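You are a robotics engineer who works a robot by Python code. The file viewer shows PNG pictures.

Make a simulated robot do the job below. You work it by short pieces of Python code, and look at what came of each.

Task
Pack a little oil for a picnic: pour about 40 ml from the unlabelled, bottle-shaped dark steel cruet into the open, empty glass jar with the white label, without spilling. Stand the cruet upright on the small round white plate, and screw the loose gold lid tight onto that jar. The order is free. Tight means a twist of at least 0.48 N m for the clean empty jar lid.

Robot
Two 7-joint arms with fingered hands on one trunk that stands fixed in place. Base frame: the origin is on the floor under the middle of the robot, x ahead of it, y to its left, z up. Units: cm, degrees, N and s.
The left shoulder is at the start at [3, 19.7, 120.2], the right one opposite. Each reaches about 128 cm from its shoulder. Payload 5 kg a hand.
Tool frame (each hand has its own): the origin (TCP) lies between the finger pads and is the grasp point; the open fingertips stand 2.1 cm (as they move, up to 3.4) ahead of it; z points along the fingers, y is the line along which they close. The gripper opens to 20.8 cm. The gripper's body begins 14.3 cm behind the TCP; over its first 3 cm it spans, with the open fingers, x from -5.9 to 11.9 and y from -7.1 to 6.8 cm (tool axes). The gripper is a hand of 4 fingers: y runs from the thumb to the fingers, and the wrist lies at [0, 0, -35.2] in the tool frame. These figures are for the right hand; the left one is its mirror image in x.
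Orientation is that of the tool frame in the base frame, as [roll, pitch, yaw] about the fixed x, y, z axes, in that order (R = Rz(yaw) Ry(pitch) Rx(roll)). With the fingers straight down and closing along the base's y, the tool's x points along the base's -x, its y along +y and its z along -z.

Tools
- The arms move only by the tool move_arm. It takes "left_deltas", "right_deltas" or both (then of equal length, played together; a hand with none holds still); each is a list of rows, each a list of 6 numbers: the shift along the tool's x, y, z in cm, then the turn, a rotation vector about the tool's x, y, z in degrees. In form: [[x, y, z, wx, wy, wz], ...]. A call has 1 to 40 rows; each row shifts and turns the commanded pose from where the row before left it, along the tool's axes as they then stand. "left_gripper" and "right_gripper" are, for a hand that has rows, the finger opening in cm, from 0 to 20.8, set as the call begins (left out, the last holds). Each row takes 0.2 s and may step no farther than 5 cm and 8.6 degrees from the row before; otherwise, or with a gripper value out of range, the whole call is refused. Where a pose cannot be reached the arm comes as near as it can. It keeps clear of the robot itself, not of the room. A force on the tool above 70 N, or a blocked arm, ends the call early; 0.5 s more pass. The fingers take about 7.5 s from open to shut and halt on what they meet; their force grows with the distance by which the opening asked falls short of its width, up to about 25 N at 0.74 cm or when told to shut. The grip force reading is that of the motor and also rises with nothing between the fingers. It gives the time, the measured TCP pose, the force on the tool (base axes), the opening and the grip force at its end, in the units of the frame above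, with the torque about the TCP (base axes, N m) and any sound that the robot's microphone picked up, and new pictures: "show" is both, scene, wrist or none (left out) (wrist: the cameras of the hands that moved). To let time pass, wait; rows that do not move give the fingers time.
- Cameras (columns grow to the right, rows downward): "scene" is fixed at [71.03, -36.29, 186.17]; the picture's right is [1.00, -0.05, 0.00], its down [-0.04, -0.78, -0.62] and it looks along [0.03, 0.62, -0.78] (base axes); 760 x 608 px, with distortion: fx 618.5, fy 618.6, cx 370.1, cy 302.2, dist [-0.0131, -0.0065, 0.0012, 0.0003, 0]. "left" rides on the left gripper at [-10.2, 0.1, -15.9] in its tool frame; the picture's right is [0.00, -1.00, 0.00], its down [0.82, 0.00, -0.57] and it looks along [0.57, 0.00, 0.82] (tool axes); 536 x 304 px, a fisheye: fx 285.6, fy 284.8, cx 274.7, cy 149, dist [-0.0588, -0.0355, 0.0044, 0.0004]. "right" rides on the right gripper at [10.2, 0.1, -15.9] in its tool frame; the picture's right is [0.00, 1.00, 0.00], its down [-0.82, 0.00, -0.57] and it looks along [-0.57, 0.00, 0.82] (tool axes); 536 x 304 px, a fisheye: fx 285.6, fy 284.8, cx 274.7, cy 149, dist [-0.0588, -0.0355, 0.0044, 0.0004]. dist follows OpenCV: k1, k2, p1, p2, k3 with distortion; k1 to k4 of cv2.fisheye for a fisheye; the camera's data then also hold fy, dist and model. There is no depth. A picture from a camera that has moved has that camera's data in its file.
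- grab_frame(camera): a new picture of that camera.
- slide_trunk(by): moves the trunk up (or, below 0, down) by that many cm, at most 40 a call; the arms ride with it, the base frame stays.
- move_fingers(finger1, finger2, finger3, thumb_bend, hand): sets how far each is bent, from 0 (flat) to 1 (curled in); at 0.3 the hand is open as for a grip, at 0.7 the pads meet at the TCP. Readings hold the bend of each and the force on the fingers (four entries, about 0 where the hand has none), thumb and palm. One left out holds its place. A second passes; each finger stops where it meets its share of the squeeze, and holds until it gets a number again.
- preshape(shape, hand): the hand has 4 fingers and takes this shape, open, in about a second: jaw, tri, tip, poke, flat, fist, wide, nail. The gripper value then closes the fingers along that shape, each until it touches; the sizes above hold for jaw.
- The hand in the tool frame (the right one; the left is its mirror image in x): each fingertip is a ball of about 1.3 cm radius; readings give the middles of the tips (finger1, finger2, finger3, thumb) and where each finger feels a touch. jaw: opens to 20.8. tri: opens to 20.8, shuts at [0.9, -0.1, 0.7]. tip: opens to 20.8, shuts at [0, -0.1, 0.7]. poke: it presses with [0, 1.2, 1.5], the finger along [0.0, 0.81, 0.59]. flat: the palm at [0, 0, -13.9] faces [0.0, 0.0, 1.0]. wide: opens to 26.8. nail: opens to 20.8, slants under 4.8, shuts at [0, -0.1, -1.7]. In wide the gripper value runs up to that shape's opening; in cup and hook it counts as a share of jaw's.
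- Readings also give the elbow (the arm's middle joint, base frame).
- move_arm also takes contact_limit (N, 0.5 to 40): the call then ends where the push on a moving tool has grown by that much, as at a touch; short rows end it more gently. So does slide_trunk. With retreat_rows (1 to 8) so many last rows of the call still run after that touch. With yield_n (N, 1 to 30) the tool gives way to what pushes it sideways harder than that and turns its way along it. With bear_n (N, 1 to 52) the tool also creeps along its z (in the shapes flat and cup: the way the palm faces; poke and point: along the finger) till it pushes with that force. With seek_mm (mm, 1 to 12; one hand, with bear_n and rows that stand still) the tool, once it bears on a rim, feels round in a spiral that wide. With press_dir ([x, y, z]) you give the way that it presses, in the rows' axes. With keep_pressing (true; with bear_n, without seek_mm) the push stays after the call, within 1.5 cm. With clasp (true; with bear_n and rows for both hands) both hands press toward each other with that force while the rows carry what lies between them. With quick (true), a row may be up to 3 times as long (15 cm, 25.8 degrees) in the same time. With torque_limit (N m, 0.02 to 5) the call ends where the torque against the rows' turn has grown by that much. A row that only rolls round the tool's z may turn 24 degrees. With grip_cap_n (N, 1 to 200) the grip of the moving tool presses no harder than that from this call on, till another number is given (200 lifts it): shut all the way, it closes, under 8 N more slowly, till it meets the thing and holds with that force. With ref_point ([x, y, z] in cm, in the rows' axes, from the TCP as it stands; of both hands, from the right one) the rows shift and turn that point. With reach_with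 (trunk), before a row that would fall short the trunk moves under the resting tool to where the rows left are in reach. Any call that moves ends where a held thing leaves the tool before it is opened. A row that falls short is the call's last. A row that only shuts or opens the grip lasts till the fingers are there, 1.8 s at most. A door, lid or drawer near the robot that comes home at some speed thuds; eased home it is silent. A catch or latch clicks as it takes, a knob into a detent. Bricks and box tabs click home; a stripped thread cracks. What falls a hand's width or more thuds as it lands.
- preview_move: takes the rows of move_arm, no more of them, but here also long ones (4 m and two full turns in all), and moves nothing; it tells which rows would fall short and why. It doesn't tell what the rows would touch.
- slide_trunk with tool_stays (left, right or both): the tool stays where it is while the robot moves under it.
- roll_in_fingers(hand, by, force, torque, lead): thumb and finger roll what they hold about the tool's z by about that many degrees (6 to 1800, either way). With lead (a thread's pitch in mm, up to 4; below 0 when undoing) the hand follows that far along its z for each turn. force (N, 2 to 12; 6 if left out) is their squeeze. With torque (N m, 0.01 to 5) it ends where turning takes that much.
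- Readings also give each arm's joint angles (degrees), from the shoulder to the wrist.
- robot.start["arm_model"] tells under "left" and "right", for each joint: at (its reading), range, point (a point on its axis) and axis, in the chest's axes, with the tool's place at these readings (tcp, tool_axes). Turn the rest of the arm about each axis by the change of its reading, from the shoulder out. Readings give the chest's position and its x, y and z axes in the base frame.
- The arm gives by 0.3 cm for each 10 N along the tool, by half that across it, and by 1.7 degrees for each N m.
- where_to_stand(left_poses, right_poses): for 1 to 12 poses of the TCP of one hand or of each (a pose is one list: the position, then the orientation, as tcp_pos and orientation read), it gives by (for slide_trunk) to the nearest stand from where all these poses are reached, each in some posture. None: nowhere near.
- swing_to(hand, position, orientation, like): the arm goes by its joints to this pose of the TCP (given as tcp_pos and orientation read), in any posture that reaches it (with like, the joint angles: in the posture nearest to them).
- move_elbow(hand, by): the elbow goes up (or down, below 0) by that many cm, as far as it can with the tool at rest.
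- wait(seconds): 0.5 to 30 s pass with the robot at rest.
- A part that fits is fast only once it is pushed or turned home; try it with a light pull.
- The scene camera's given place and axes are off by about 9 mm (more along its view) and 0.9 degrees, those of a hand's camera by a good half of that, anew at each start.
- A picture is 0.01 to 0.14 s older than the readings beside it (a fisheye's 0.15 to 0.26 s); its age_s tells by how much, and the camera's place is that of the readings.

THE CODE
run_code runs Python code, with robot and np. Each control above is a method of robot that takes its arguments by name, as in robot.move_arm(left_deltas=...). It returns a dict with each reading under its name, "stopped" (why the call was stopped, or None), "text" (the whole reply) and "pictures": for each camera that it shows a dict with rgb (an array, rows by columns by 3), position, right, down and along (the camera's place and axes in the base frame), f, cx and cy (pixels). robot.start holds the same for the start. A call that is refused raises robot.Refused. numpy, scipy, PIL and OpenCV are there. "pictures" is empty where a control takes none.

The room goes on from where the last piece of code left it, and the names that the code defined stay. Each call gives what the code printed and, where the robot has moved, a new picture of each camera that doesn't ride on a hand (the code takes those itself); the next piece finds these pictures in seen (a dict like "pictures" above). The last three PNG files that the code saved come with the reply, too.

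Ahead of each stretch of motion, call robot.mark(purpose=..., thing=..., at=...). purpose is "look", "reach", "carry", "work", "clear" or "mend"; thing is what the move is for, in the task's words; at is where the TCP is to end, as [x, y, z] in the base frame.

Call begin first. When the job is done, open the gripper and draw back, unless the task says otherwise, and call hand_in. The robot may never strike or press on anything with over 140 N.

Request:
begin()

```text
The code runs in /workdir/runs/start0.
clock: 0.0
left_tcp_pos: [54.92, 35.11, 125.1]
left_orientation: [179.9, -0.1, 180.0]
left_ft_force: [-0.6, 0.4, 0.5]
left_ft_torque: [0.02, -0.01, 0.0]
left_finger_gap: 20.78
left_grasp_force: 0.0
left_shape: jaw
left_bend: [0.3, 0.3, 0.3, 0.3]
left_finger forces: [0.0, 0.0, 0.0, 0.0, 0.0, 0.1]
left_fingertips: [[-3.68, 11.68, 0.78], [-0.07, 11.69, 0.7], [3.68, 11.7, 0.82], [0.01, -12.01, 0.65]]
left_joint angles: [2.0, 3.9, 1.5, 97.1, -20.5, 79.4, 93.3]
left_elbow: [10.56, 36.18, 164.7]
right_tcp_pos: [44.25, -9.44, 132.27]
right_orientation: [-180.0, 0.0, -179.9]
right_ft_force: [0.4, -0.1, -0.7]
right_ft_torque: [-0.02, 0.0, -0.01]
right_finger_gap: 20.8
right_grasp_force: 0.1
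right_shape: jaw
right_bend: [0.3, 0.3, 0.3, 0.3]
right_finger forces: [0.0, 0.0, 0.0, 0.0, 0.1, 0.1]
right_fingertips: [[3.7, 11.63, 0.88], [-0.05, 11.67, 0.92], [-3.67, 11.63, 0.95], [0.0, -11.87, 0.57]]
right_joint angles: [-45.3, 0.2, -12.9, 104.2, -16.9, 86.7, -55.1]
right_elbow: [6.67, -33.9, 166.01]
trunk travel left (down, up): [-5.5, 43.5]
chest position: [0.42, 0.08, 120.1]
chest axes: [[1.0, 0.0, -0.0025], [0.0, 1.0, -0.0007], [0.0025, 0.0007, 1.0]]
at 0 s; pictures: scene
```

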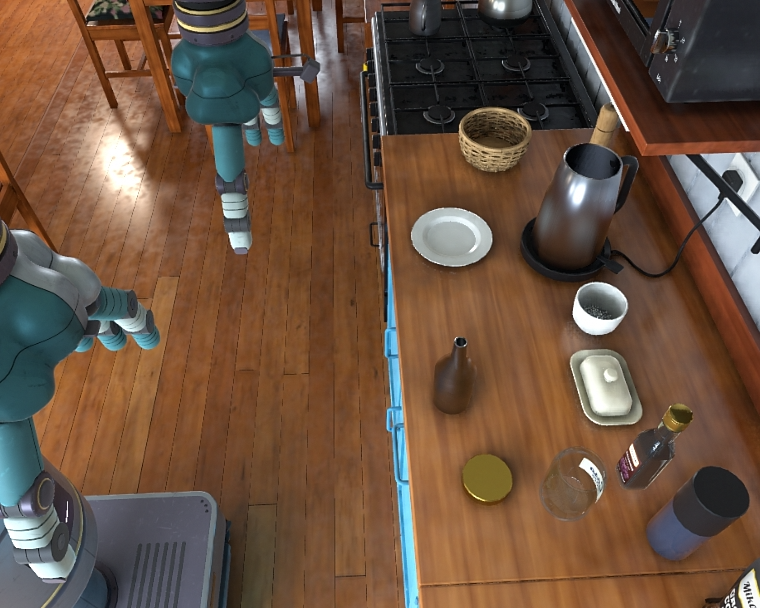

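```python
import numpy as np, cv2, json
from PIL import Image
s=robot.start
for k,v in s.items():
    if k not in('pictures','text'): print(k,v)
P={}
for c in ['scene','left','right']:
    r=robot.grab_frame(camera=c)
    p=r['pictures'][c]; P[c]=p
    print(c,{k:v for k,v in p.items() if k!='rgb'})
Image.fromarray(P['scene']['rgb']).crop((380,280,760,608)).resize((1330,1148),Image.LANCZOS).save('a.png')
Image.fromarray(P['left']['rgb']).resize((1072,608),Image.LANCZOS).save('l.png')
Image.fromarray(P['right']['rgb']).resize((1072,608),Image.LANCZOS).save('r.png')
```

```text
stopped None
clock 0.0
left_tcp_pos [54.92, 35.11, 125.1]
left_orientation [179.9, -0.1, 180.0]
left_ft_force [-0.6, 0.4, 0.5]
left_ft_torque [0.02, -0.01, 0.0]
left_finger_gap 20.78
left_grasp_force 0.0
left_shape jaw
left_bend [0.3, 0.3, 0.3, 0.3]
left_finger forces [0.0, 0.0, 0.0, 0.0, 0.0, 0.1]
left_fingertips [[-3.68, 11.68, 0.78], [-0.07, 11.69, 0.7], [3.68, 11.7, 0.82], [0.01, -12.01, 0.65]]
left_joint angles [2.0, 3.9, 1.5, 97.1, -20.5, 79.4, 93.3]
left_elbow [10.56, 36.18, 164.7]
right_tcp_pos [44.25, -9.44, 132.27]
right_orientation [-180.0, 0.0, -179.9]
right_ft_force [0.4, -0.1, -0.7]
right_ft_torque [-0.02, 0.0, -0.01]
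right_finger_gap 20.8
right_grasp_force 0.1
right_shape jaw
right_bend [0.3, 0.3, 0.3, 0.3]
right_finger forces [0.0, 0.0, 0.0, 0.0, 0.1, 0.1]
right_fingertips [[3.7, 11.63, 0.88], [-0.05, 11.67, 0.92], [-3.67, 11.63, 0.95], [0.0, -11.87, 0.57]]
right_joint angles [-45.3, 0.2, -12.9, 104.2, -16.9, 86.7, -55.1]
right_elbow [6.67, -33.9, 166.01]
trunk travel left (down, up) [-5.5, 43.5]
chest position [0.42, 0.08, 120.1]
chest axes [[1.0, 0.0, -0.0025], [0.0, 1.0, -0.0007], [0.0025, 0.0007, 1.0]]
arm_model {'left': {'at': [2.0, 3.87, 1.47, 97.11, -20.51, 79.44, 93.32], 'range': [[-129.0, 129.0], [-84.0, 118.0], [-147.0, 147.0], [2.0, 147.0], [-164.0, 164.0], [-115.0, 115.0], [-172.0, 172.0]], 'point': [[2.74, 13.51, -16.53], [2.7, 19.6, 0.19], [3.64, 24.53, 13.64], [10.11, 35.98, 44.74], [24.8, 36.64, 46.17], [54.3, 34.93, 40.79], [54.32, 34.93, 33.79]], 'axis': [[-0.0023, 0.3422, 0.9396], [-0.034, 0.939, -0.3421], [-0.0651, -0.3437, -0.9369], [-0.0084, 0.939, -0.3439], [-0.9821, 0.0569, 0.1794], [0.058, 0.9983, 0.0009], [-0.004, -0.0006, 1.0]], 'slides': [False, False, False, False, False, False, False], 'tcp': [54.43, 34.95, 5.57], 'tool_axes': [[-1.0, 0.0001, -0.004], [0.0001, 1.0, 0.0006], [0.004, 0.0006, -1.0]]}, 'right': {'at': [-45.27, 0.21, -12.95, 104.18, -16.86, 86.73, -55.09], 'range': [[-129.0, 129.0], [-84.0, 118.0], [-147.0, 147.0], [2.0, 147.0], [-164.0, 164.0], [-115.0, 115.0], [-172.0, 172.0]], 'point': [[2.74, -13.66, -16.55], [2.7, -19.77, 0.16], [2.71, -24.67, 13.66], [6.35, -33.92, 45.92], [18.82, -26.74, 49.29], [43.41, -9.58, 47.68], [43.43, -9.57, 40.68]], 'axis': [[0.0023, 0.3436, -0.9391], [-0.711, 0.6609, 0.24], [0.0003, -0.3411, 0.94], [-0.5354, 0.7939, 0.2882], [0.8188, 0.5716, -0.0534], [-0.5725, 0.8199, -0.0015], [0.0039, 0.0009, -1.0]], 'slides':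 [False, False, False, False, False, False, False], 'tcp': [43.54, -9.55, 12.47], 'tool_axes': [[-1.0, -0.0003, -0.0039], [-0.0003, 1.0, 0.0009], [0.0039, 0.0009, -1.0]]}}
scene {'position': array([ 71.03, -36.29, 186.17]), 'right': array([ 0.999 , -0.0455,  0.    ]), 'down': array([-0.0356, -0.7815, -0.6228]), 'along': array([ 0.0283,  0.6222, -0.7823]), 'f': 618.5, 'cx': 370.1, 'cy': 302.2, 'fy': 618.6, 'dist': array([-0.0131, -0.0065,  0.0012,  0.0003,  0.    ]), 'model': 'radial', 'age_s': 0.044}
left {'position': array([ 65.11,  35.3 , 140.99]), 'right': array([ 0.0043, -1.    ,  0.0013]), 'down': array([-0.8196, -0.0028,  0.5729]), 'along': array([-0.5728, -0.0036, -0.8196]), 'f': 285.6, 'cx': 274.7, 'cy': 149.0, 'fy': 284.8, 'dist': array([-0.0588, -0.0355,  0.0044,  0.0004]), 'model': 'fisheye', 'age_s': 0.161}
right {'position': array([ 34.12,  -9.38, 147.93]), 'right': array([4.e-03, 1.e+00, 5.e-04]), 'down': array([ 0.8212, -0.0036,  0.5707]), 'along': array([ 0.5707, -0.0019, -0.8212]), 'f': 285.6, 'cx': 274.7, 'cy': 149.0, 'fy': 284.8, 'dist': array([-0.0588, -0.0355,  0.0044,  0.0004]), 'model': 'fisheye', 'age_s': 0.248}
at 0 s; pictures: a.png, l.png, r.png
```

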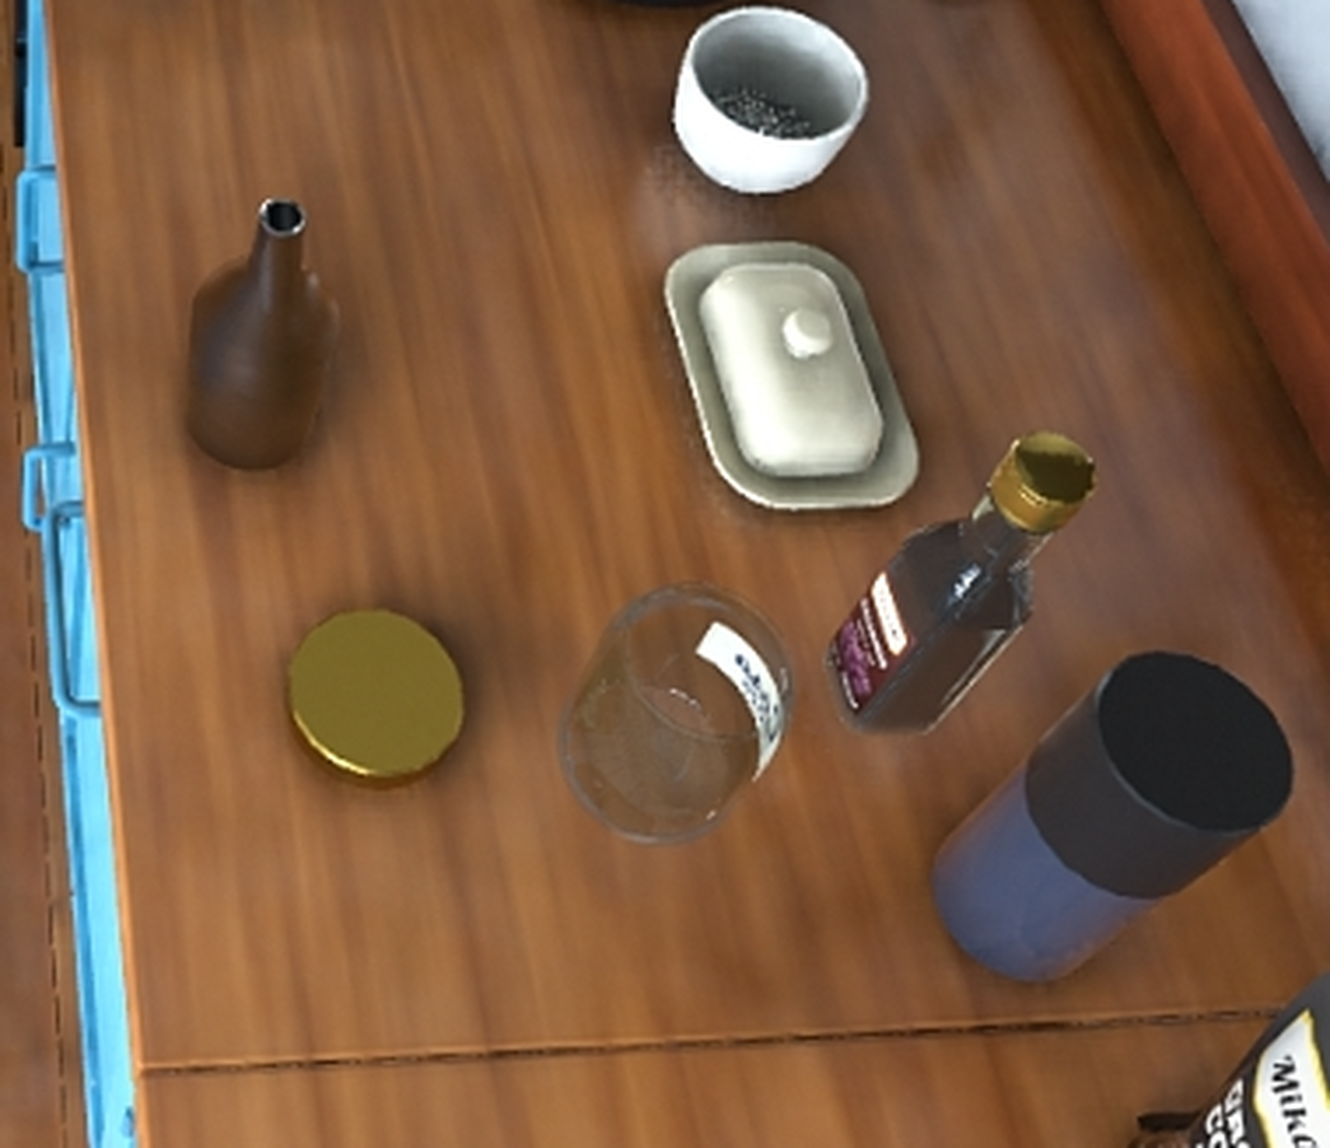

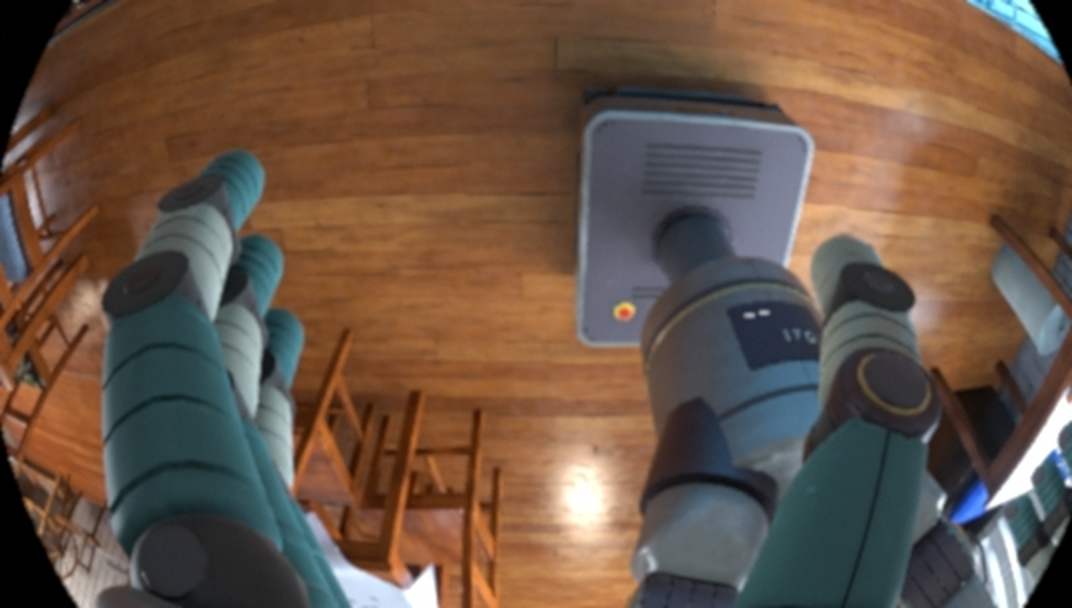

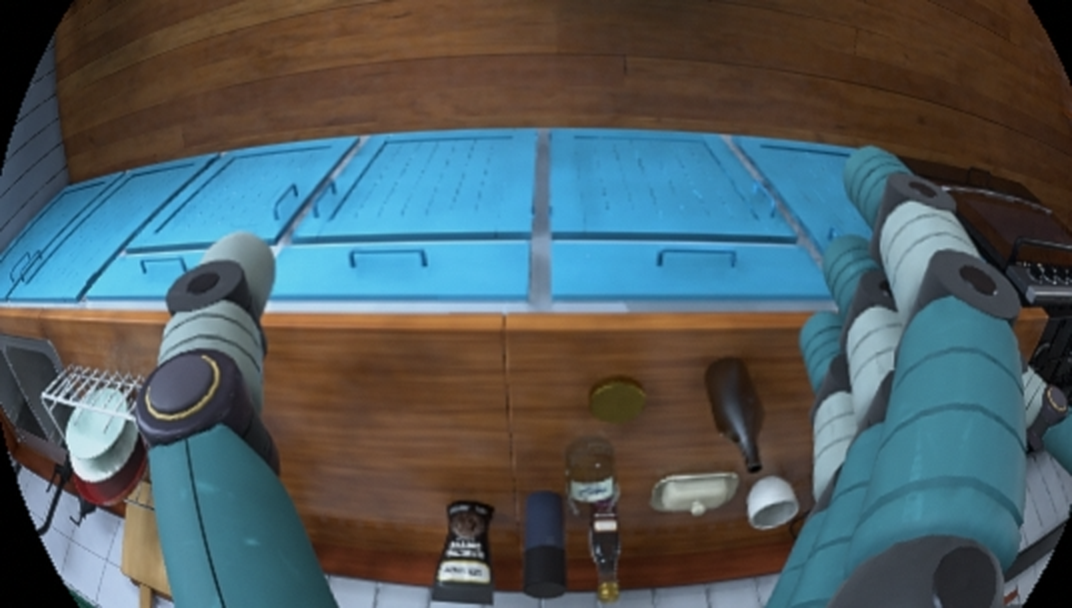

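```python
from scipy.spatial.transform import Rotation as Rot
from scipy.optimize import least_squares
def K(p): return np.array([[p['f'],0,p['cx']],[0,p['fy'],p['cy']],[0,0,1.]])
def camR(p): return np.array([p['right'],p['down'],p['along']],float)
def ray(p,u,v):
    pt=np.array([[[u,v]]],float)
    if p['model']=='fisheye': n=cv2.fisheye.undistortPoints(pt,K(p),np.array(p['dist'],float))[0,0]
    else: n=cv2.undistortPoints(pt,K(p),np.array(p['dist'],float))[0,0]
    d=camR(p).T@np.array([n[0],n[1],1]); return np.array(p['position'],float),d/np.linalg.norm(d)
def proj(p,X):
    X=np.atleast_2d(np.array(X,float)); c=(X-p['position'])@camR(p).T
    if p['model']=='fisheye':
        r=np.hypot(c[:,0],c[:,1]); th=np.arctan2(r,c[:,2]); k=p['dist']
        td=th*(1+k[0]*th**2+k[1]*th**4+k[2]*th**6+k[3]*th**8)
        return np.c_[p['cx']+p['f']*td*c[:,0]/np.maximum(r,1e-9),p['cy']+p['fy']*td*c[:,1]/np.maximum(r,1e-9)]
    return cv2.projectPoints(c,np.zeros(3),np.zeros(3),K(p),np.array(p['dist'],float))[0][:,0]
def onz(p,u,v,z):
    o,d=ray(p,u,v); return o+d*(z-o[2])/d[2]
def tri(*obs):
    A=np.zeros((3,3));b=np.zeros(3);rs=[]
    for p,u,v in obs:
        o,d=ray(p,u,v);M=np.eye(3)-np.outer(d,d);A+=M;b+=M@o;rs.append((o,M))
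    X=np.linalg.solve(A,b); return X.round(2),[round(float(np.linalg.norm(M@(X-o))),2) for o,M in rs]
def zoom(p,box,sc,name,pts=None,gamma=1.0,grid=10):
    a=p['rgb']
    if gamma!=1: a=(255*(a/255.)**gamma).astype(np.uint8)
    im=np.array(Image.fromarray(a).crop(box).resize((int((box[2]-box[0])*sc),int((box[3]-box[1])*sc)),Image.BICUBIC))
    if grid:
        for u in range((box[0]//grid+1)*grid,box[2],grid):
            x=int((u-box[0]+.5)*sc); cv2.line(im,(x,0),(x,8),(255,255,0),1); cv2.putText(im,str(u),(x-12,20),0,.38,(255,255,0),1)
        for v in range((box[1]//grid+1)*grid,box[3],grid):
            y=int((v-box[1]+.5)*sc); cv2.line(im,(0,y),(8,y),(255,255,0),1); cv2.putText(im,str(v),(10,y+4),0,.38,(255,255,0),1)
    if pts is not None:
        for q in pts:
            if np.all(np.isfinite(q)): cv2.circle(im,(int((q[0]-box[0]+.5)*sc),int((q[1]-box[1]+.5)*sc)),1,(0,255,0),-1)
    Image.fromarray(im).save(name)
zoom(P['scene'],(420,325,620,535),5,'a.png',gamma=.8)
zoom(P['right'],(240,145,420,304),7,'b.png',gamma=.7)
zoom(P['scene'],(380,90,660,300),4,'c.png',grid=20)
```

```text
at 0 s; pictures: a.png, b.png, c.png
```

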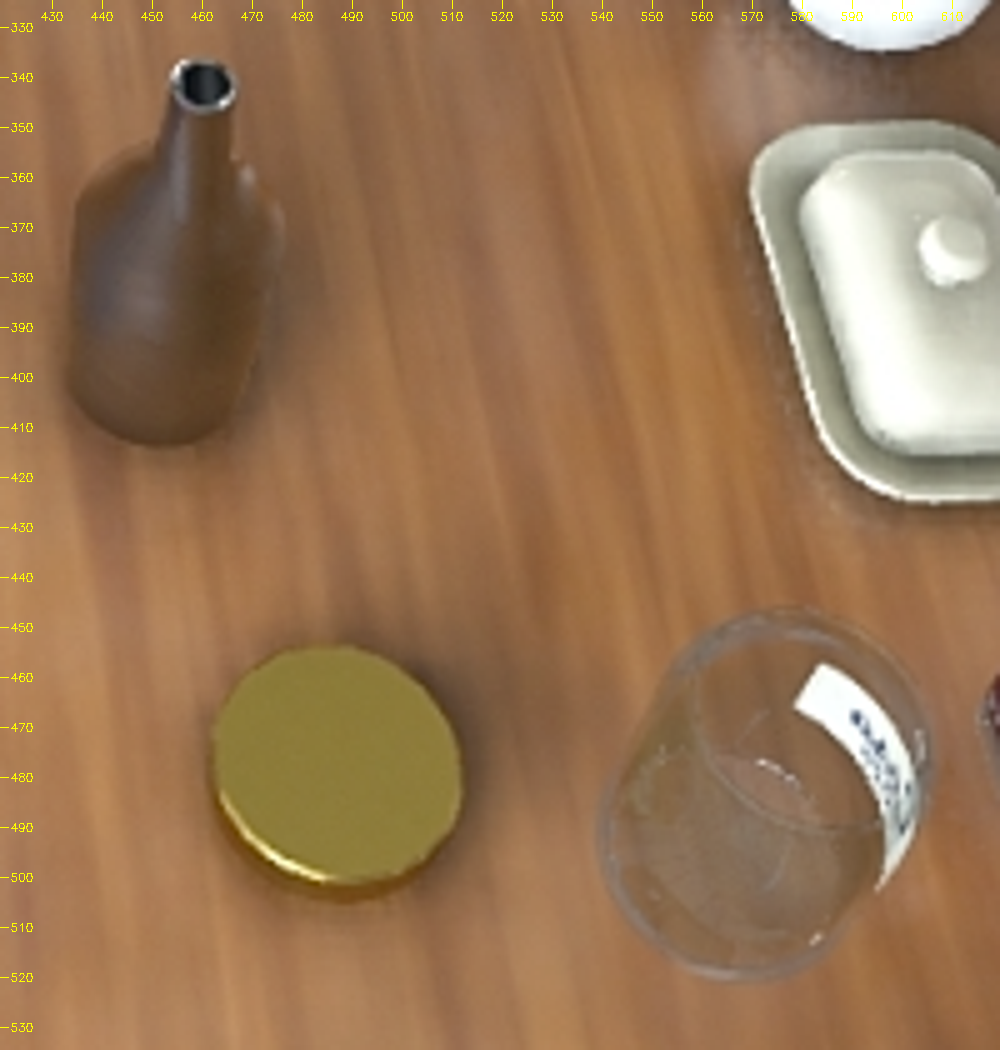

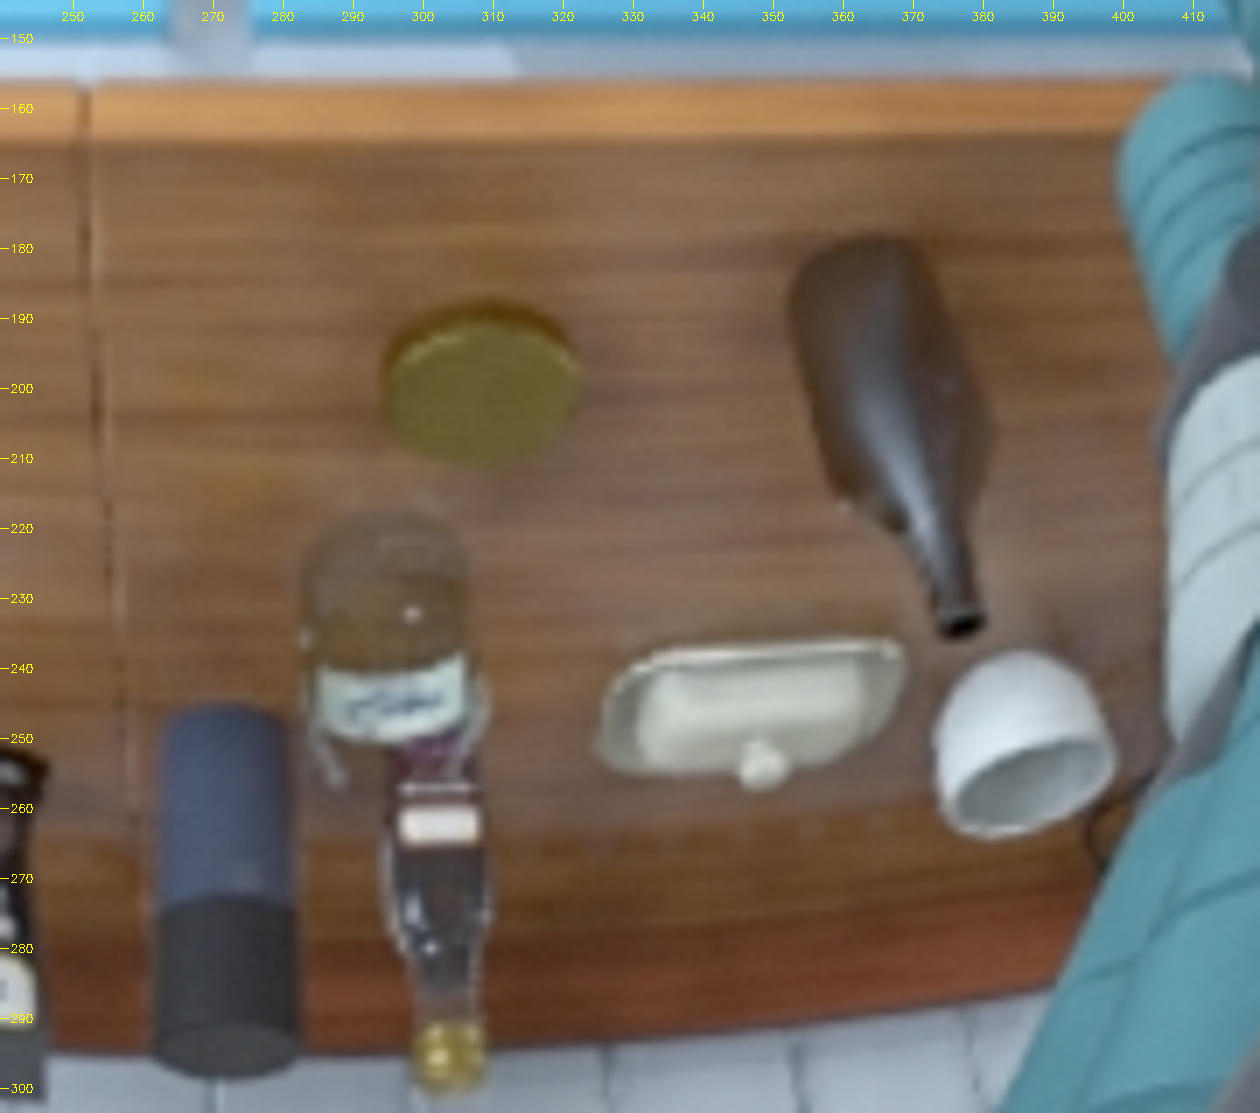

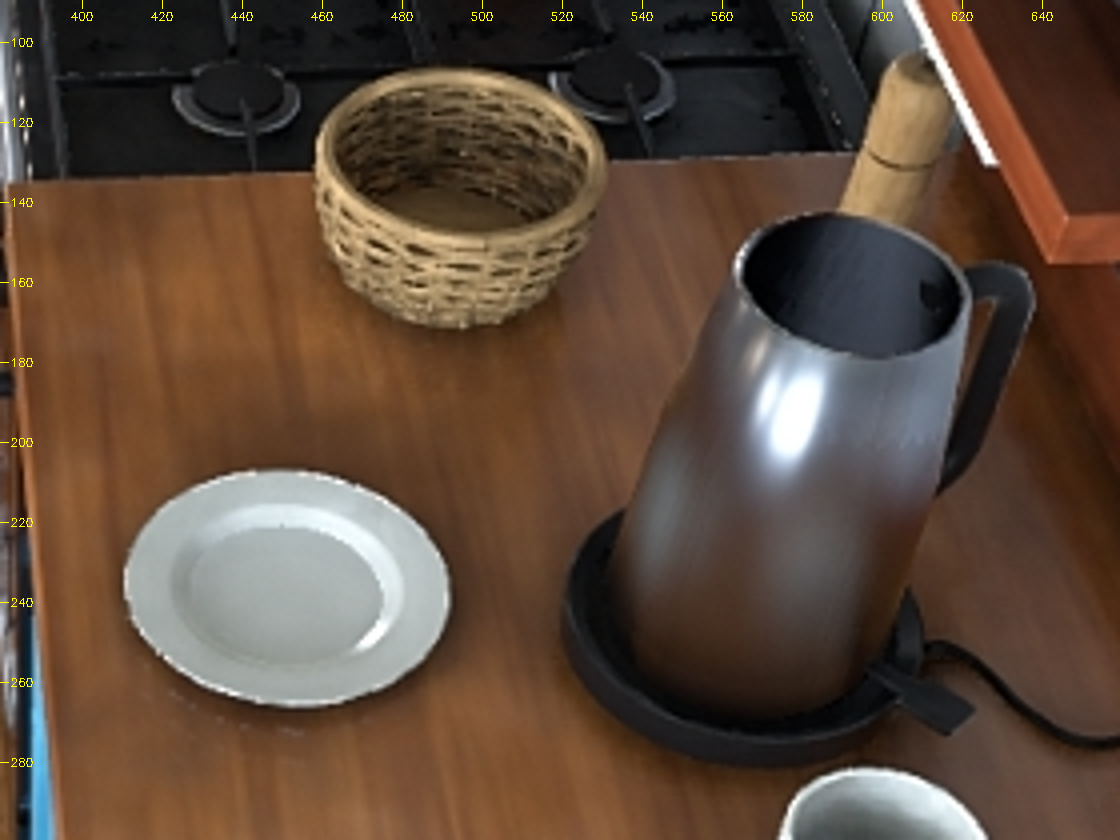

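```python
S0=P['scene'];R0=P['right']
feat={'mouth':((460.2,341.5),(376.8,233.3)),'lid':((487,476.5),(308.7,201.5)),'knob':((610.5,373),(348.7,254.5)),'seam':((420.5,585.5),(251.7,164.8)),
'flask':((721,491.5),(272,295)),'bowl':((600.5,300),(386,257)),'vincap':((680.5,413),(303.8,299))}
for k,(a,b) in feat.items(): print(k,tri((S0,*a),(R0,*b)))
for z in (88,90,92):
    print(z,'cruet base',onz(S0,450.5,398,z),'jar base',onz(S0,567,494,z),'plate',onz(S0,451.5,236,z+1.5),'edge',onz(S0,420.5,585.5,z),onz(S0,382,136,z))
```

```text
mouth (array([ 87.08,  16.  , 108.44]), [1.02, 1.02])
lid (array([90.8 ,  0.83, 92.92]), [1.13, 1.13])
knob (array([113.93,  16.3 ,  96.59]), [1.26, 1.26])
seam (array([ 78.78, -14.33,  91.63]), [1.15, 1.15])
flask (array([116.59,  -9.51, 109.65]), [1.18, 1.18])
bowl (array([115.81,  30.54,  98.26]), [1.35, 1.35])
vincap (array([ 1.1353e+02, -1.0000e-02,  1.1284e+02]), [1.23, 1.23])
88 cruet base [88.08379971 19.04224922 88.        ] jar base [104.82234691   0.44774313  88.        ] plate [93.13837552 58.26232634 89.5       ] edge [ 79.62288245 -12.38283689  88.        ] [80.15208231 96.54770799 88.        ]
90 cruet base [87.73636568 17.91497512 90.        ] jar base [104.13390142  -0.3007084   90.        ] plate [92.68097662 56.30613876 91.5       ] edge [ 79.44782118 -12.86989328  90.        ] [79.96623975 93.84142893 90.        ]
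92 cruet base [87.38893164 16.78770102 92.        ] jar base [103.44545593  -1.04915993  92.        ] plate [92.22357773 54.34995119 93.5       ] edge [ 79.27275991 -13.35694968  92.        ] [79.78039718 91.13514986 92.        ]
at 0 s; pictures: none, as the robot has not moved
```

```python
for i in range(3):
    r=robot.wait(seconds=2)
    if i==0: print(r['text'])
    print({k:v for k,v in r.items() if 'force' in k and 'finger' not in k})
def Rm(o): return Rot.from_euler('xyz',o,degrees=True).as_matrix()
def eul(R): return Rot.from_matrix(R).as_euler('xyz',degrees=True)
def side(hand,az,pitch):
    a,p=np.radians([az,pitch]); z=np.array([np.cos(a)*np.cos(p),np.sin(a)*np.cos(p),-np.sin(p)])
    up=np.array([np.cos(a)*np.sin(p),np.sin(a)*np.sin(p),np.cos(p)])
    x=up if hand=='right' else -up
    return np.c_[x,np.cross(z,x),z]
for nm,kw in {'Ljar':dict(left_poses=[[103.5,-1,102,180,0,180]]),'Llid':dict(left_poses=[[91,1,94,180,0,180]]),'Rlid':dict(right_poses=[[91,1,94,180,0,180]]),'Lwork':dict(left_poses=[[87,0,104,180,0,180]])}.items():
    print(nm,robot.where_to_stand(**kw)['text'])
zoom(S0,(60,280,180,370),8,'a.png');zoom(S0,(190,50,330,270),5,'b.png');zoom(R0,(60,50,500,250),3,'c.png',grid=20)
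for h in('left','right'):
    T=np.array(s[h+'_fingertips'])@Rm(s[h+'_orientation']).T+s[h+'_tcp_pos']
    print(h,proj(S0,T),proj(P[h],T))
```

```text
clock: 2.0
left_tcp_pos: [54.95, 35.1, 125.12]
left_orientation: [-180.0, -0.1, 180.0]
left_ft_force: [0.3, 0.0, 0.0]
left_mean force: [0.17, -0.11, 0.12]
left_ft_torque: [-0.01, -0.03, 0.02]
left_finger_gap: 20.78
left_grasp_force: 0.0
left_shape: jaw
left_bend: [0.3, 0.3, 0.3, 0.3]
left_finger forces: [0.0, 0.1, 0.0, 0.0, 0.0, 0.1]
left_fingertips: [[-3.68, 11.68, 0.78], [-0.07, 11.69, 0.7], [3.68, 11.7, 0.82], [0.01, -12.01, 0.65]]
left_joint angles: [2.0, 4.0, 1.5, 97.0, -20.5, 79.5, 93.3]
left_elbow: [10.73, 36.21, 164.8]
right_tcp_pos: [44.22, -9.44, 132.25]
right_orientation: [-179.9, 0.0, -179.9]
right_ft_force: [-0.3, -0.5, -0.1]
right_mean force: [-0.04, -0.07, 0.02]
right_ft_torque: [0.03, -0.03, -0.01]
right_finger_gap: 20.8
right_grasp_force: 0.0
right_shape: jaw
right_bend: [0.3, 0.3, 0.3, 0.3]
right_finger forces: [0.0, 0.0, 0.0, 0.0, 0.0, 0.0]
right_fingertips: [[3.7, 11.63, 0.88], [-0.05, 11.67, 0.92], [-3.67, 11.63, 0.95], [0.0, -11.87, 0.57]]
right_joint angles: [-45.3, 0.3, -12.9, 104.2, -16.9, 86.8, -55.1]
right_elbow: [6.67, -33.9, 166.01]
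trunk travel left (down, up): [-5.5, 43.5]
chest position: [0.4, 0.07, 120.1]
chest axes: [[1.0, 0.0, -0.0025], [0.0, 1.0, -0.0007], [0.0025, 0.0007, 1.0]]
{'left_ft_force': [0.3, 0.0, 0.0], 'left_mean force': [0.17, -0.11, 0.12], 'left_grasp_force': 0.0, 'right_ft_force': [-0.3, -0.5, -0.1], 'right_mean force': [-0.04, -0.07, 0.02], 'right_grasp_force': 0.0}
{'left_ft_force': [0.4, 0.8, -0.1], 'left_mean force': [-0.12, -0.09, -0.02], 'left_grasp_force': 0.0, 'right_ft_force': [-0.1, -0.2, 0.1], 'right_mean force': [-0.08, -0.01, -0.27], 'right_grasp_force': 0.1}
{'left_ft_force': [-0.7, 0.1, 0.0], 'left_mean force': [0.03, -0.07, 0.0], 'left_grasp_force': 0.1, 'right_ft_force': [0.2, -0.2, -0.1], 'right_mean force': [0.01, 0.04, 0.11], 'right_grasp_force': 0.1}
Ljar by: None
Llid by: None
Rlid by: None
Lwork by: 10.0
left [[269.84287762 141.46122005]
 [247.34375123 141.65623462]
 [224.13878242 142.90506486]
 [233.08348161 248.40566914]] [[113.85309132  90.10415855]
 [124.00672357 133.0238874 ]
 [136.49741062 170.14864927]
 [430.34290796 135.02221316]]
right [[ 68.99848862 350.39063652]
 [104.41700847 348.91957545]
 [138.37042424 348.06378457]
 [ 41.26881797 580.60643197]] [[436.79491941  90.1360676 ]
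 [425.85238987 133.97020355]
 [413.690223   170.40310542]
 [119.39332025 137.49615531]]
at 6 s; pictures: scene, a.png, b.png, c.png
```

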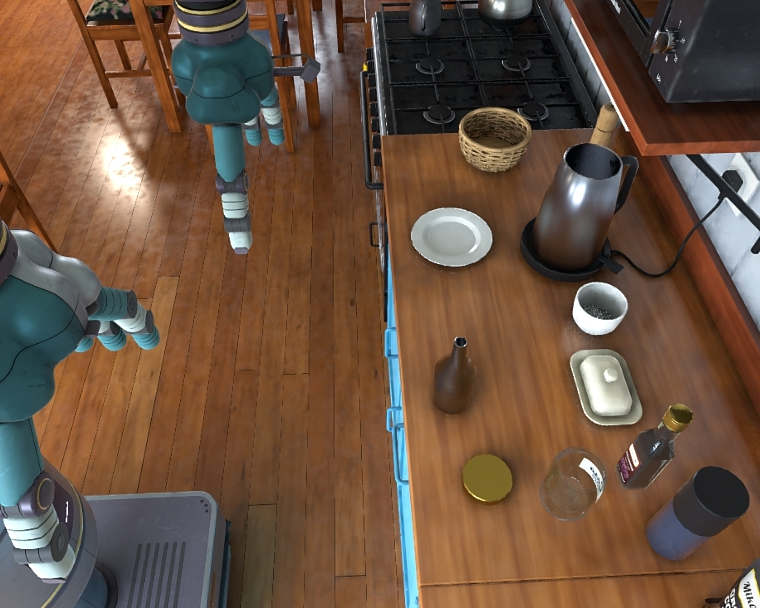

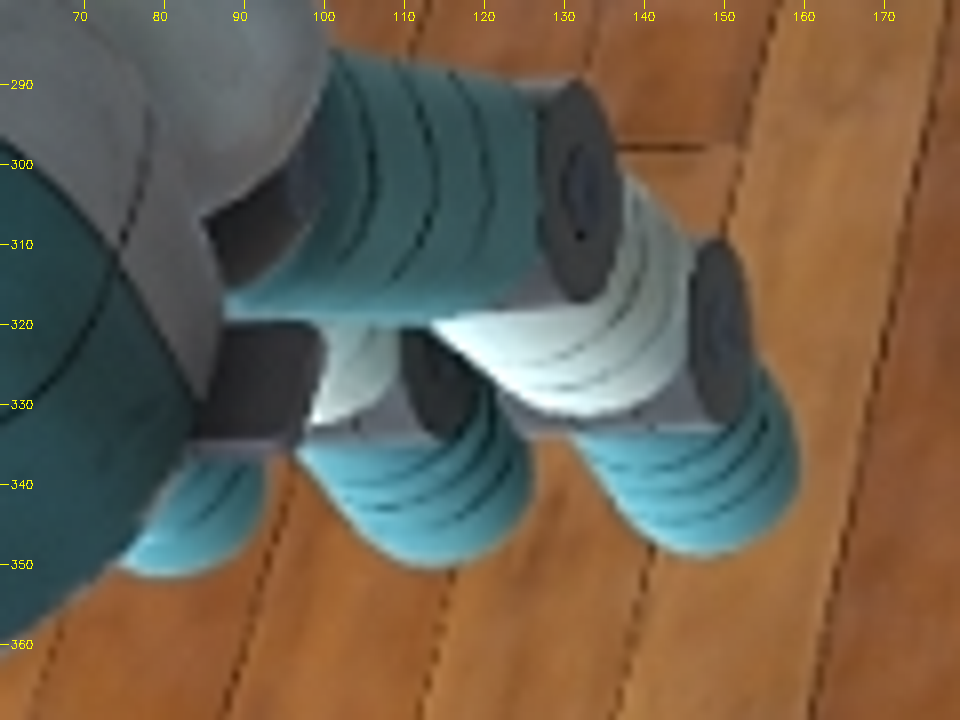

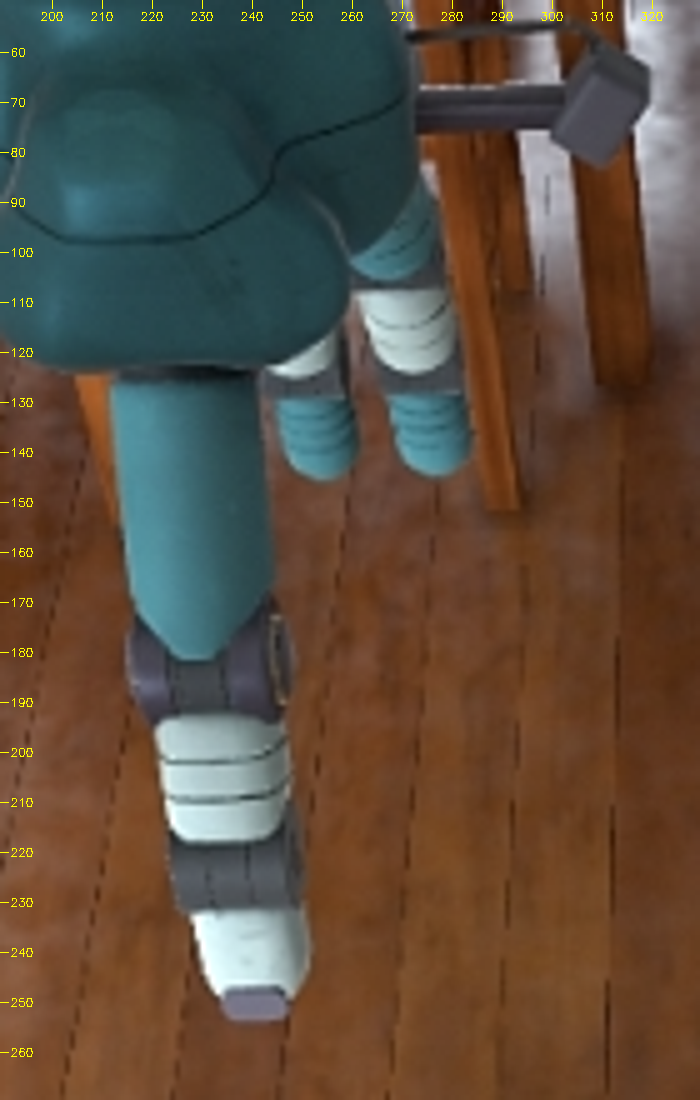

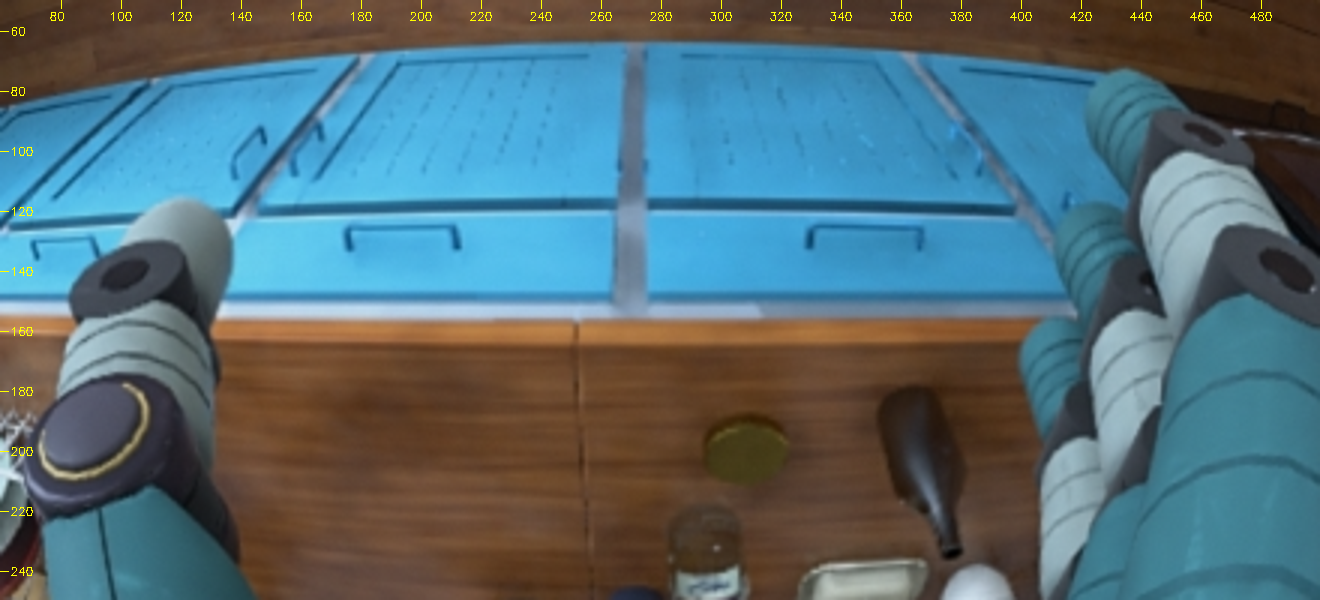

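```python
def corr(p,c):
    q=dict(p); R=camR(p); U,_,Vt=np.linalg.svd(R); R=U@Vt
    q['position']=np.array(p['position'])+R.T@c[:3]
    R2=Rot.from_rotvec(np.radians(c[3:6])).as_matrix()@R
    q['right'],q['down'],q['along']=R2; return q
def tips(r,h): return np.array(r[h+'_fingertips'])@Rm(r[h+'_orientation']).T+r[h+'_tcp_pos']
TL,TR=tips(s,'left'),tips(s,'right'); L0=P['left']
known=[('scene',S0,TR[0],(80,339),1.5),('scene',S0,TR[1],(114,338),1),('scene',S0,TR[2],(147.3,336.5),1),
('scene',S0,TL[0],(276.3,137),1),('scene',S0,TL[1],(253.7,137.5),1),('scene',S0,TL[3],(240.5,243),2),('scene',S0,TR[3],(53,566),4),
('right',R0,TR[0],(436.5,89),2),('right',R0,TR[1],(426,133),2),('right',R0,TR[2],(414,170),2),('right',R0,TR[3],(119.5,135),3),
('left',L0,TL[0],(116.5,91),2),('left',L0,TL[1],(127,133),2),('left',L0,TL[2],(138.5,169),2),('left',L0,TL[3],(424,136),4)]
tracks={k:[('scene',S0,a,1),('right',R0,b,1 if k!='vincap' else 3)] for k,(a,b) in feat.items()}
CN=['scene','left','right']
def bundle(extra=None,verbose=True):
    names=list(tracks)
    x0=np.r_[np.zeros(18),np.concatenate([tri(*[(p,*uv) for _,p,uv,_ in tracks[n]])[0] for n in names])]
    def f(x):
        C={c:x[6*i:6*i+6] for i,c in enumerate(CN)}; X={n:x[18+3*i:21+3*i] for i,n in enumerate(names)}
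        r=[C['scene']/[.6,.6,.9,.6,.6,.6],C['left']/[.3,.3,.4,.35,.35,.35],C['right']/[.3,.3,.4,.35,.35,.35]]
        for c,p,Xk,uv,sg in known: r.append((proj(corr(p,C[c]),Xk)[0]-uv)/sg)
        for n in names:
            for c,p,uv,sg in tracks[n]: r.append((proj(corr(p,C[c]),X[n])[0]-uv)/sg)
        if extra: r.append(extra(C,X))
        return np.concatenate(r)
    o=least_squares(f,x0,loss='soft_l1',f_scale=2); x=o.x
    sd=np.sqrt(np.diag(np.linalg.inv(o.jac.T@o.jac)))
    C={c:x[6*i:6*i+6] for i,c in enumerate(CN)}; X={n:x[18+3*i:21+3*i] for i,n in enumerate(names)}
    if verbose:
        print('rms',np.sqrt(np.mean(o.fun**2)),'max',np.abs(o.fun).max())
        for c in CN: print(c,C[c].round(2))
        for i,n in enumerate(names): print(n,X[n].round(2),sd[18+3*i:21+3*i].round(2))
    return C,X
C,X=bundle()
np.set_printoptions(suppress=True,precision=2,linewidth=160)
AM=s['arm_model']
def fk(h,q,chest=(0.42,0.08,120.1)):
    m=AM[h]; R=np.eye(3);t=np.zeros(3);pts=[]
    for i in range(7):
        a=np.array(m['axis'][i]);a=a/np.linalg.norm(a);p=np.array(m['point'][i])
        pts.append(R@p+t)
        Ri=Rot.from_rotvec(a*np.radians(q[i]-m['at'][i])).as_matrix()
        t=R@(p-Ri@p)+t;R=R@Ri
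    A=np.array(s['chest axes']).T
    return A@(R@m['tcp']+t)+chest, A@R@np.array(m['tool_axes']).T, np.array(pts)@A.T+chest
for e in (2,10,15,20,25,30,35,40,50): 
    q=list(AM['left']['at']);q[3]=e;pts=fk('left',q)[2];print(e,np.linalg.norm(pts[5]-pts[1]))
for x in (88,89,90,90.5):
    print(x,robot.where_to_stand(left_poses=[[x,0,93,180,0,180]])['text'],robot.where_to_stand(right_poses=[[x,0,93,180,0,180]])['text'])
```

```text
rms 0.49456934829575633 max 2.041191256419972
scene [ 0.08  1.22 -0.9  -0.05  0.55 -0.15]
left [ 0.02  0.02 -0.44  0.01 -0.01  0.04]
right [-0.18  0.    0.02  0.37 -0.55  0.2 ]
mouth [ 86.2   15.32 109.05] [0.38 0.46 0.59]
lid [90.04  0.33 93.59] [0.54 0.4  0.88]
knob [112.83  15.8   97.35] [0.81 0.69 0.99]
seam [ 78.33 -14.76  92.06] [0.45 0.27 0.86]
flask [115.97  -9.8  109.92] [0.88 0.41 0.84]
bowl [114.52  29.92  99.17] [0.81 0.89 1.  ]
vincap [112.86  -0.28 113.18] [0.99 0.75 1.34]
2 92.15256037732527
10 92.41783378954408
15 92.35533711702362
20 92.11731371843429
25 91.70421881529735
30 91.11684252727454
35 90.3563084498463
40 89.42407163639253
50 87.05195110435972
88 by: 0.0 by: 0.0
89 by: None by: None
90 by: None by: None
90.5 by: None by: None
at 6 s; pictures: scene
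```

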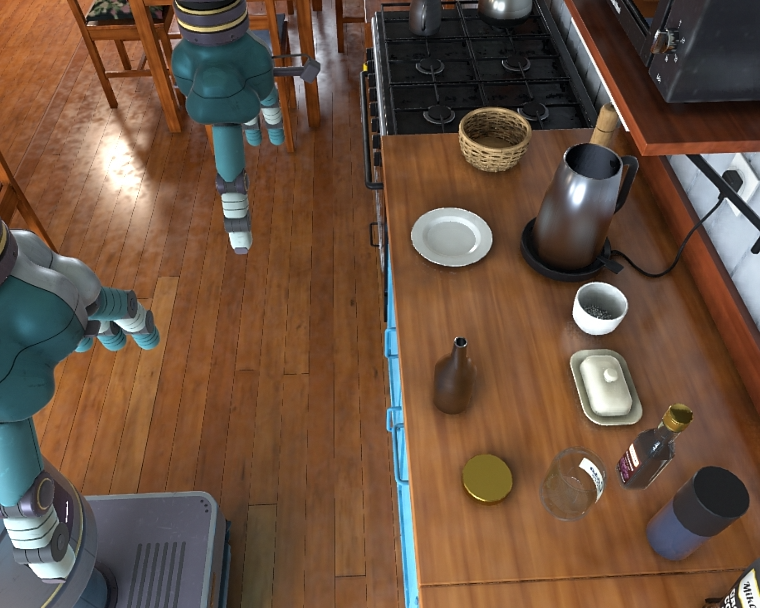

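```python
def rows_between(p0,R0_,poses):
    rows=[];p=np.array(p0,float);R=R0_
    for q,Q in poses:
        rows.append([*(R.T@(np.array(q)-p)),*np.degrees(Rot.from_matrix(R.T@Q).as_rotvec())]);p=np.array(q,float);R=Q
    return [[float(v) for v in r] for r in rows]
cmd={h:(np.array(s[h+'_tcp_pos']),Rm(s[h+'_orientation'])) for h in('left','right')}
for x in (89,90,91,92):
    print(x,robot.preview_move(left_deltas=rows_between(*cmd['left'],[([x,0.3,93.5],Rm([180,0,180]))]))['text'])
Sc=corr(S0,C['scene']);Rc=corr(R0,C['right'])
def circ(c,r,z,n=60):
    a=np.linspace(0,2*np.pi,n,endpoint=False);return np.c_[c[0]+r*np.cos(a),c[1]+r*np.sin(a),np.full(n,z)]
def fitc(p,uv,z):
    Q=np.array([onz(p,u,v,z)[:2] for u,v in uv])
    o=least_squares(lambda x:np.hypot(*(Q-x[:2]).T)-x[2],[*Q.mean(0),3]);return o.x,np.abs(o.fun).max()
def z5(l,b=(420,325),sc=5): return [(b[0]+x/sc-.5,b[1]+y/sc-.5) for x,y in l]
ZT=92
lidtop=z5([(330,645),(260,665),(214,745),(400,668),(450,725),(463,790),(440,845),(380,880),(240,840)])
print('lid',fitc(Sc,lidtop,93.6))
jb=z5([(597,830),(612,900),(660,958),(740,983),(810,962)])
print('jarbase',fitc(Sc,jb,ZT+.3))
jt=z5([(780,617),(720,640),(694,700),(720,780),(790,825),(860,832),(915,790),(922,730),(890,665),(840,628)])
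for z in (99,100,101,102): print('jartop',z,fitc(Sc,jt,z))
cb=z5([(66,380),(90,423),(160,446),(220,428),(240,402)])
print('cruetbase',fitc(Sc,cb,ZT+.2))
print('mouth',fitc(Sc,z5([(171,83),(236,88),(200,59),(206,113)]),109))
pl=z5([(124,590),(270,469),(451,595),(300,707),(180,672),(400,510)],(380,90),4)
print('plate',fitc(Sc,pl,93.6),fitc(Sc,z5([(188,592),(280,527),(385,600),(295,663)],(380,90),4),92.5))
cc=(86.2,15.3)
pts=np.vstack([circ(cc,3.0,92.2),circ(cc,3.2,97),circ(cc,3.2,101.5),circ(cc,1.2,105.5),circ(cc,.95,109),circ((102.3,-1.2),4.3,92.3),circ((102.3,-1.2),4.3,99),circ((102.3,-1.2),3.7,101)])
zoom(S0,(420,325,620,535),5,'a.png',gamma=.8,pts=proj(Sc,pts))
zoom(R0,(240,145,420,304),7,'b.png',gamma=.7,pts=proj(Rc,pts))
```

```text
89 every row is in reach
left fingertips at the last pose, as now bent (base frame): [[92.8, 11.9, 93.0], [89.1, 11.9, 93.0], [85.4, 11.9, 93.0], [89.1, -11.8, 93.3]]
90 every row is in reach
left fingertips at the last pose, as now bent (base frame): [[93.8, 11.9, 93.0], [90.1, 11.9, 93.0], [86.4, 11.9, 93.0], [90.1, -11.8, 93.3]]
91 every row is in reach
left fingertips at the last pose, as now bent (base frame): [[94.8, 11.9, 93.0], [91.1, 11.9, 93.0], [87.4, 11.9, 93.0], [91.1, -11.8, 93.3]]
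92 every row is in reach
left fingertips at the last pose, as now bent (base frame): [[95.8, 11.9, 93.0], [92.1, 11.9, 93.0], [88.4, 11.9, 93.0], [92.1, -11.8, 93.3]]
lid (array([89.99,  0.23,  3.91]), np.float64(0.15967963694967846))
jarbase (array([101.61,  -2.98,   3.77]), np.float64(0.04512031737486977))
jartop 99 (array([103.02,  -1.42,   3.38]), np.float64(0.05186848392912369))
jartop 100 (array([102.66,  -1.84,   3.34]), np.float64(0.051273081564123135))
jartop 101 (array([102.29,  -2.26,   3.3 ]), np.float64(0.050677679206223125))
jartop 102 (array([101.92,  -2.68,   3.26]), np.float64(0.05008227680430677))
cruetbase (array([86.26, 15.33,  3.16]), np.float64(0.07505613563391078))
mouth (array([86.21, 15.37,  0.99]), np.float64(0.007734718141501062))
plate (array([90.92, 53.02,  8.6 ]), np.float64(0.12421894322566018)) (array([91.07, 53.35,  5.09]), np.float64(0.0885486748749722))
at 6 s; pictures: scene, a.png, b.png
```

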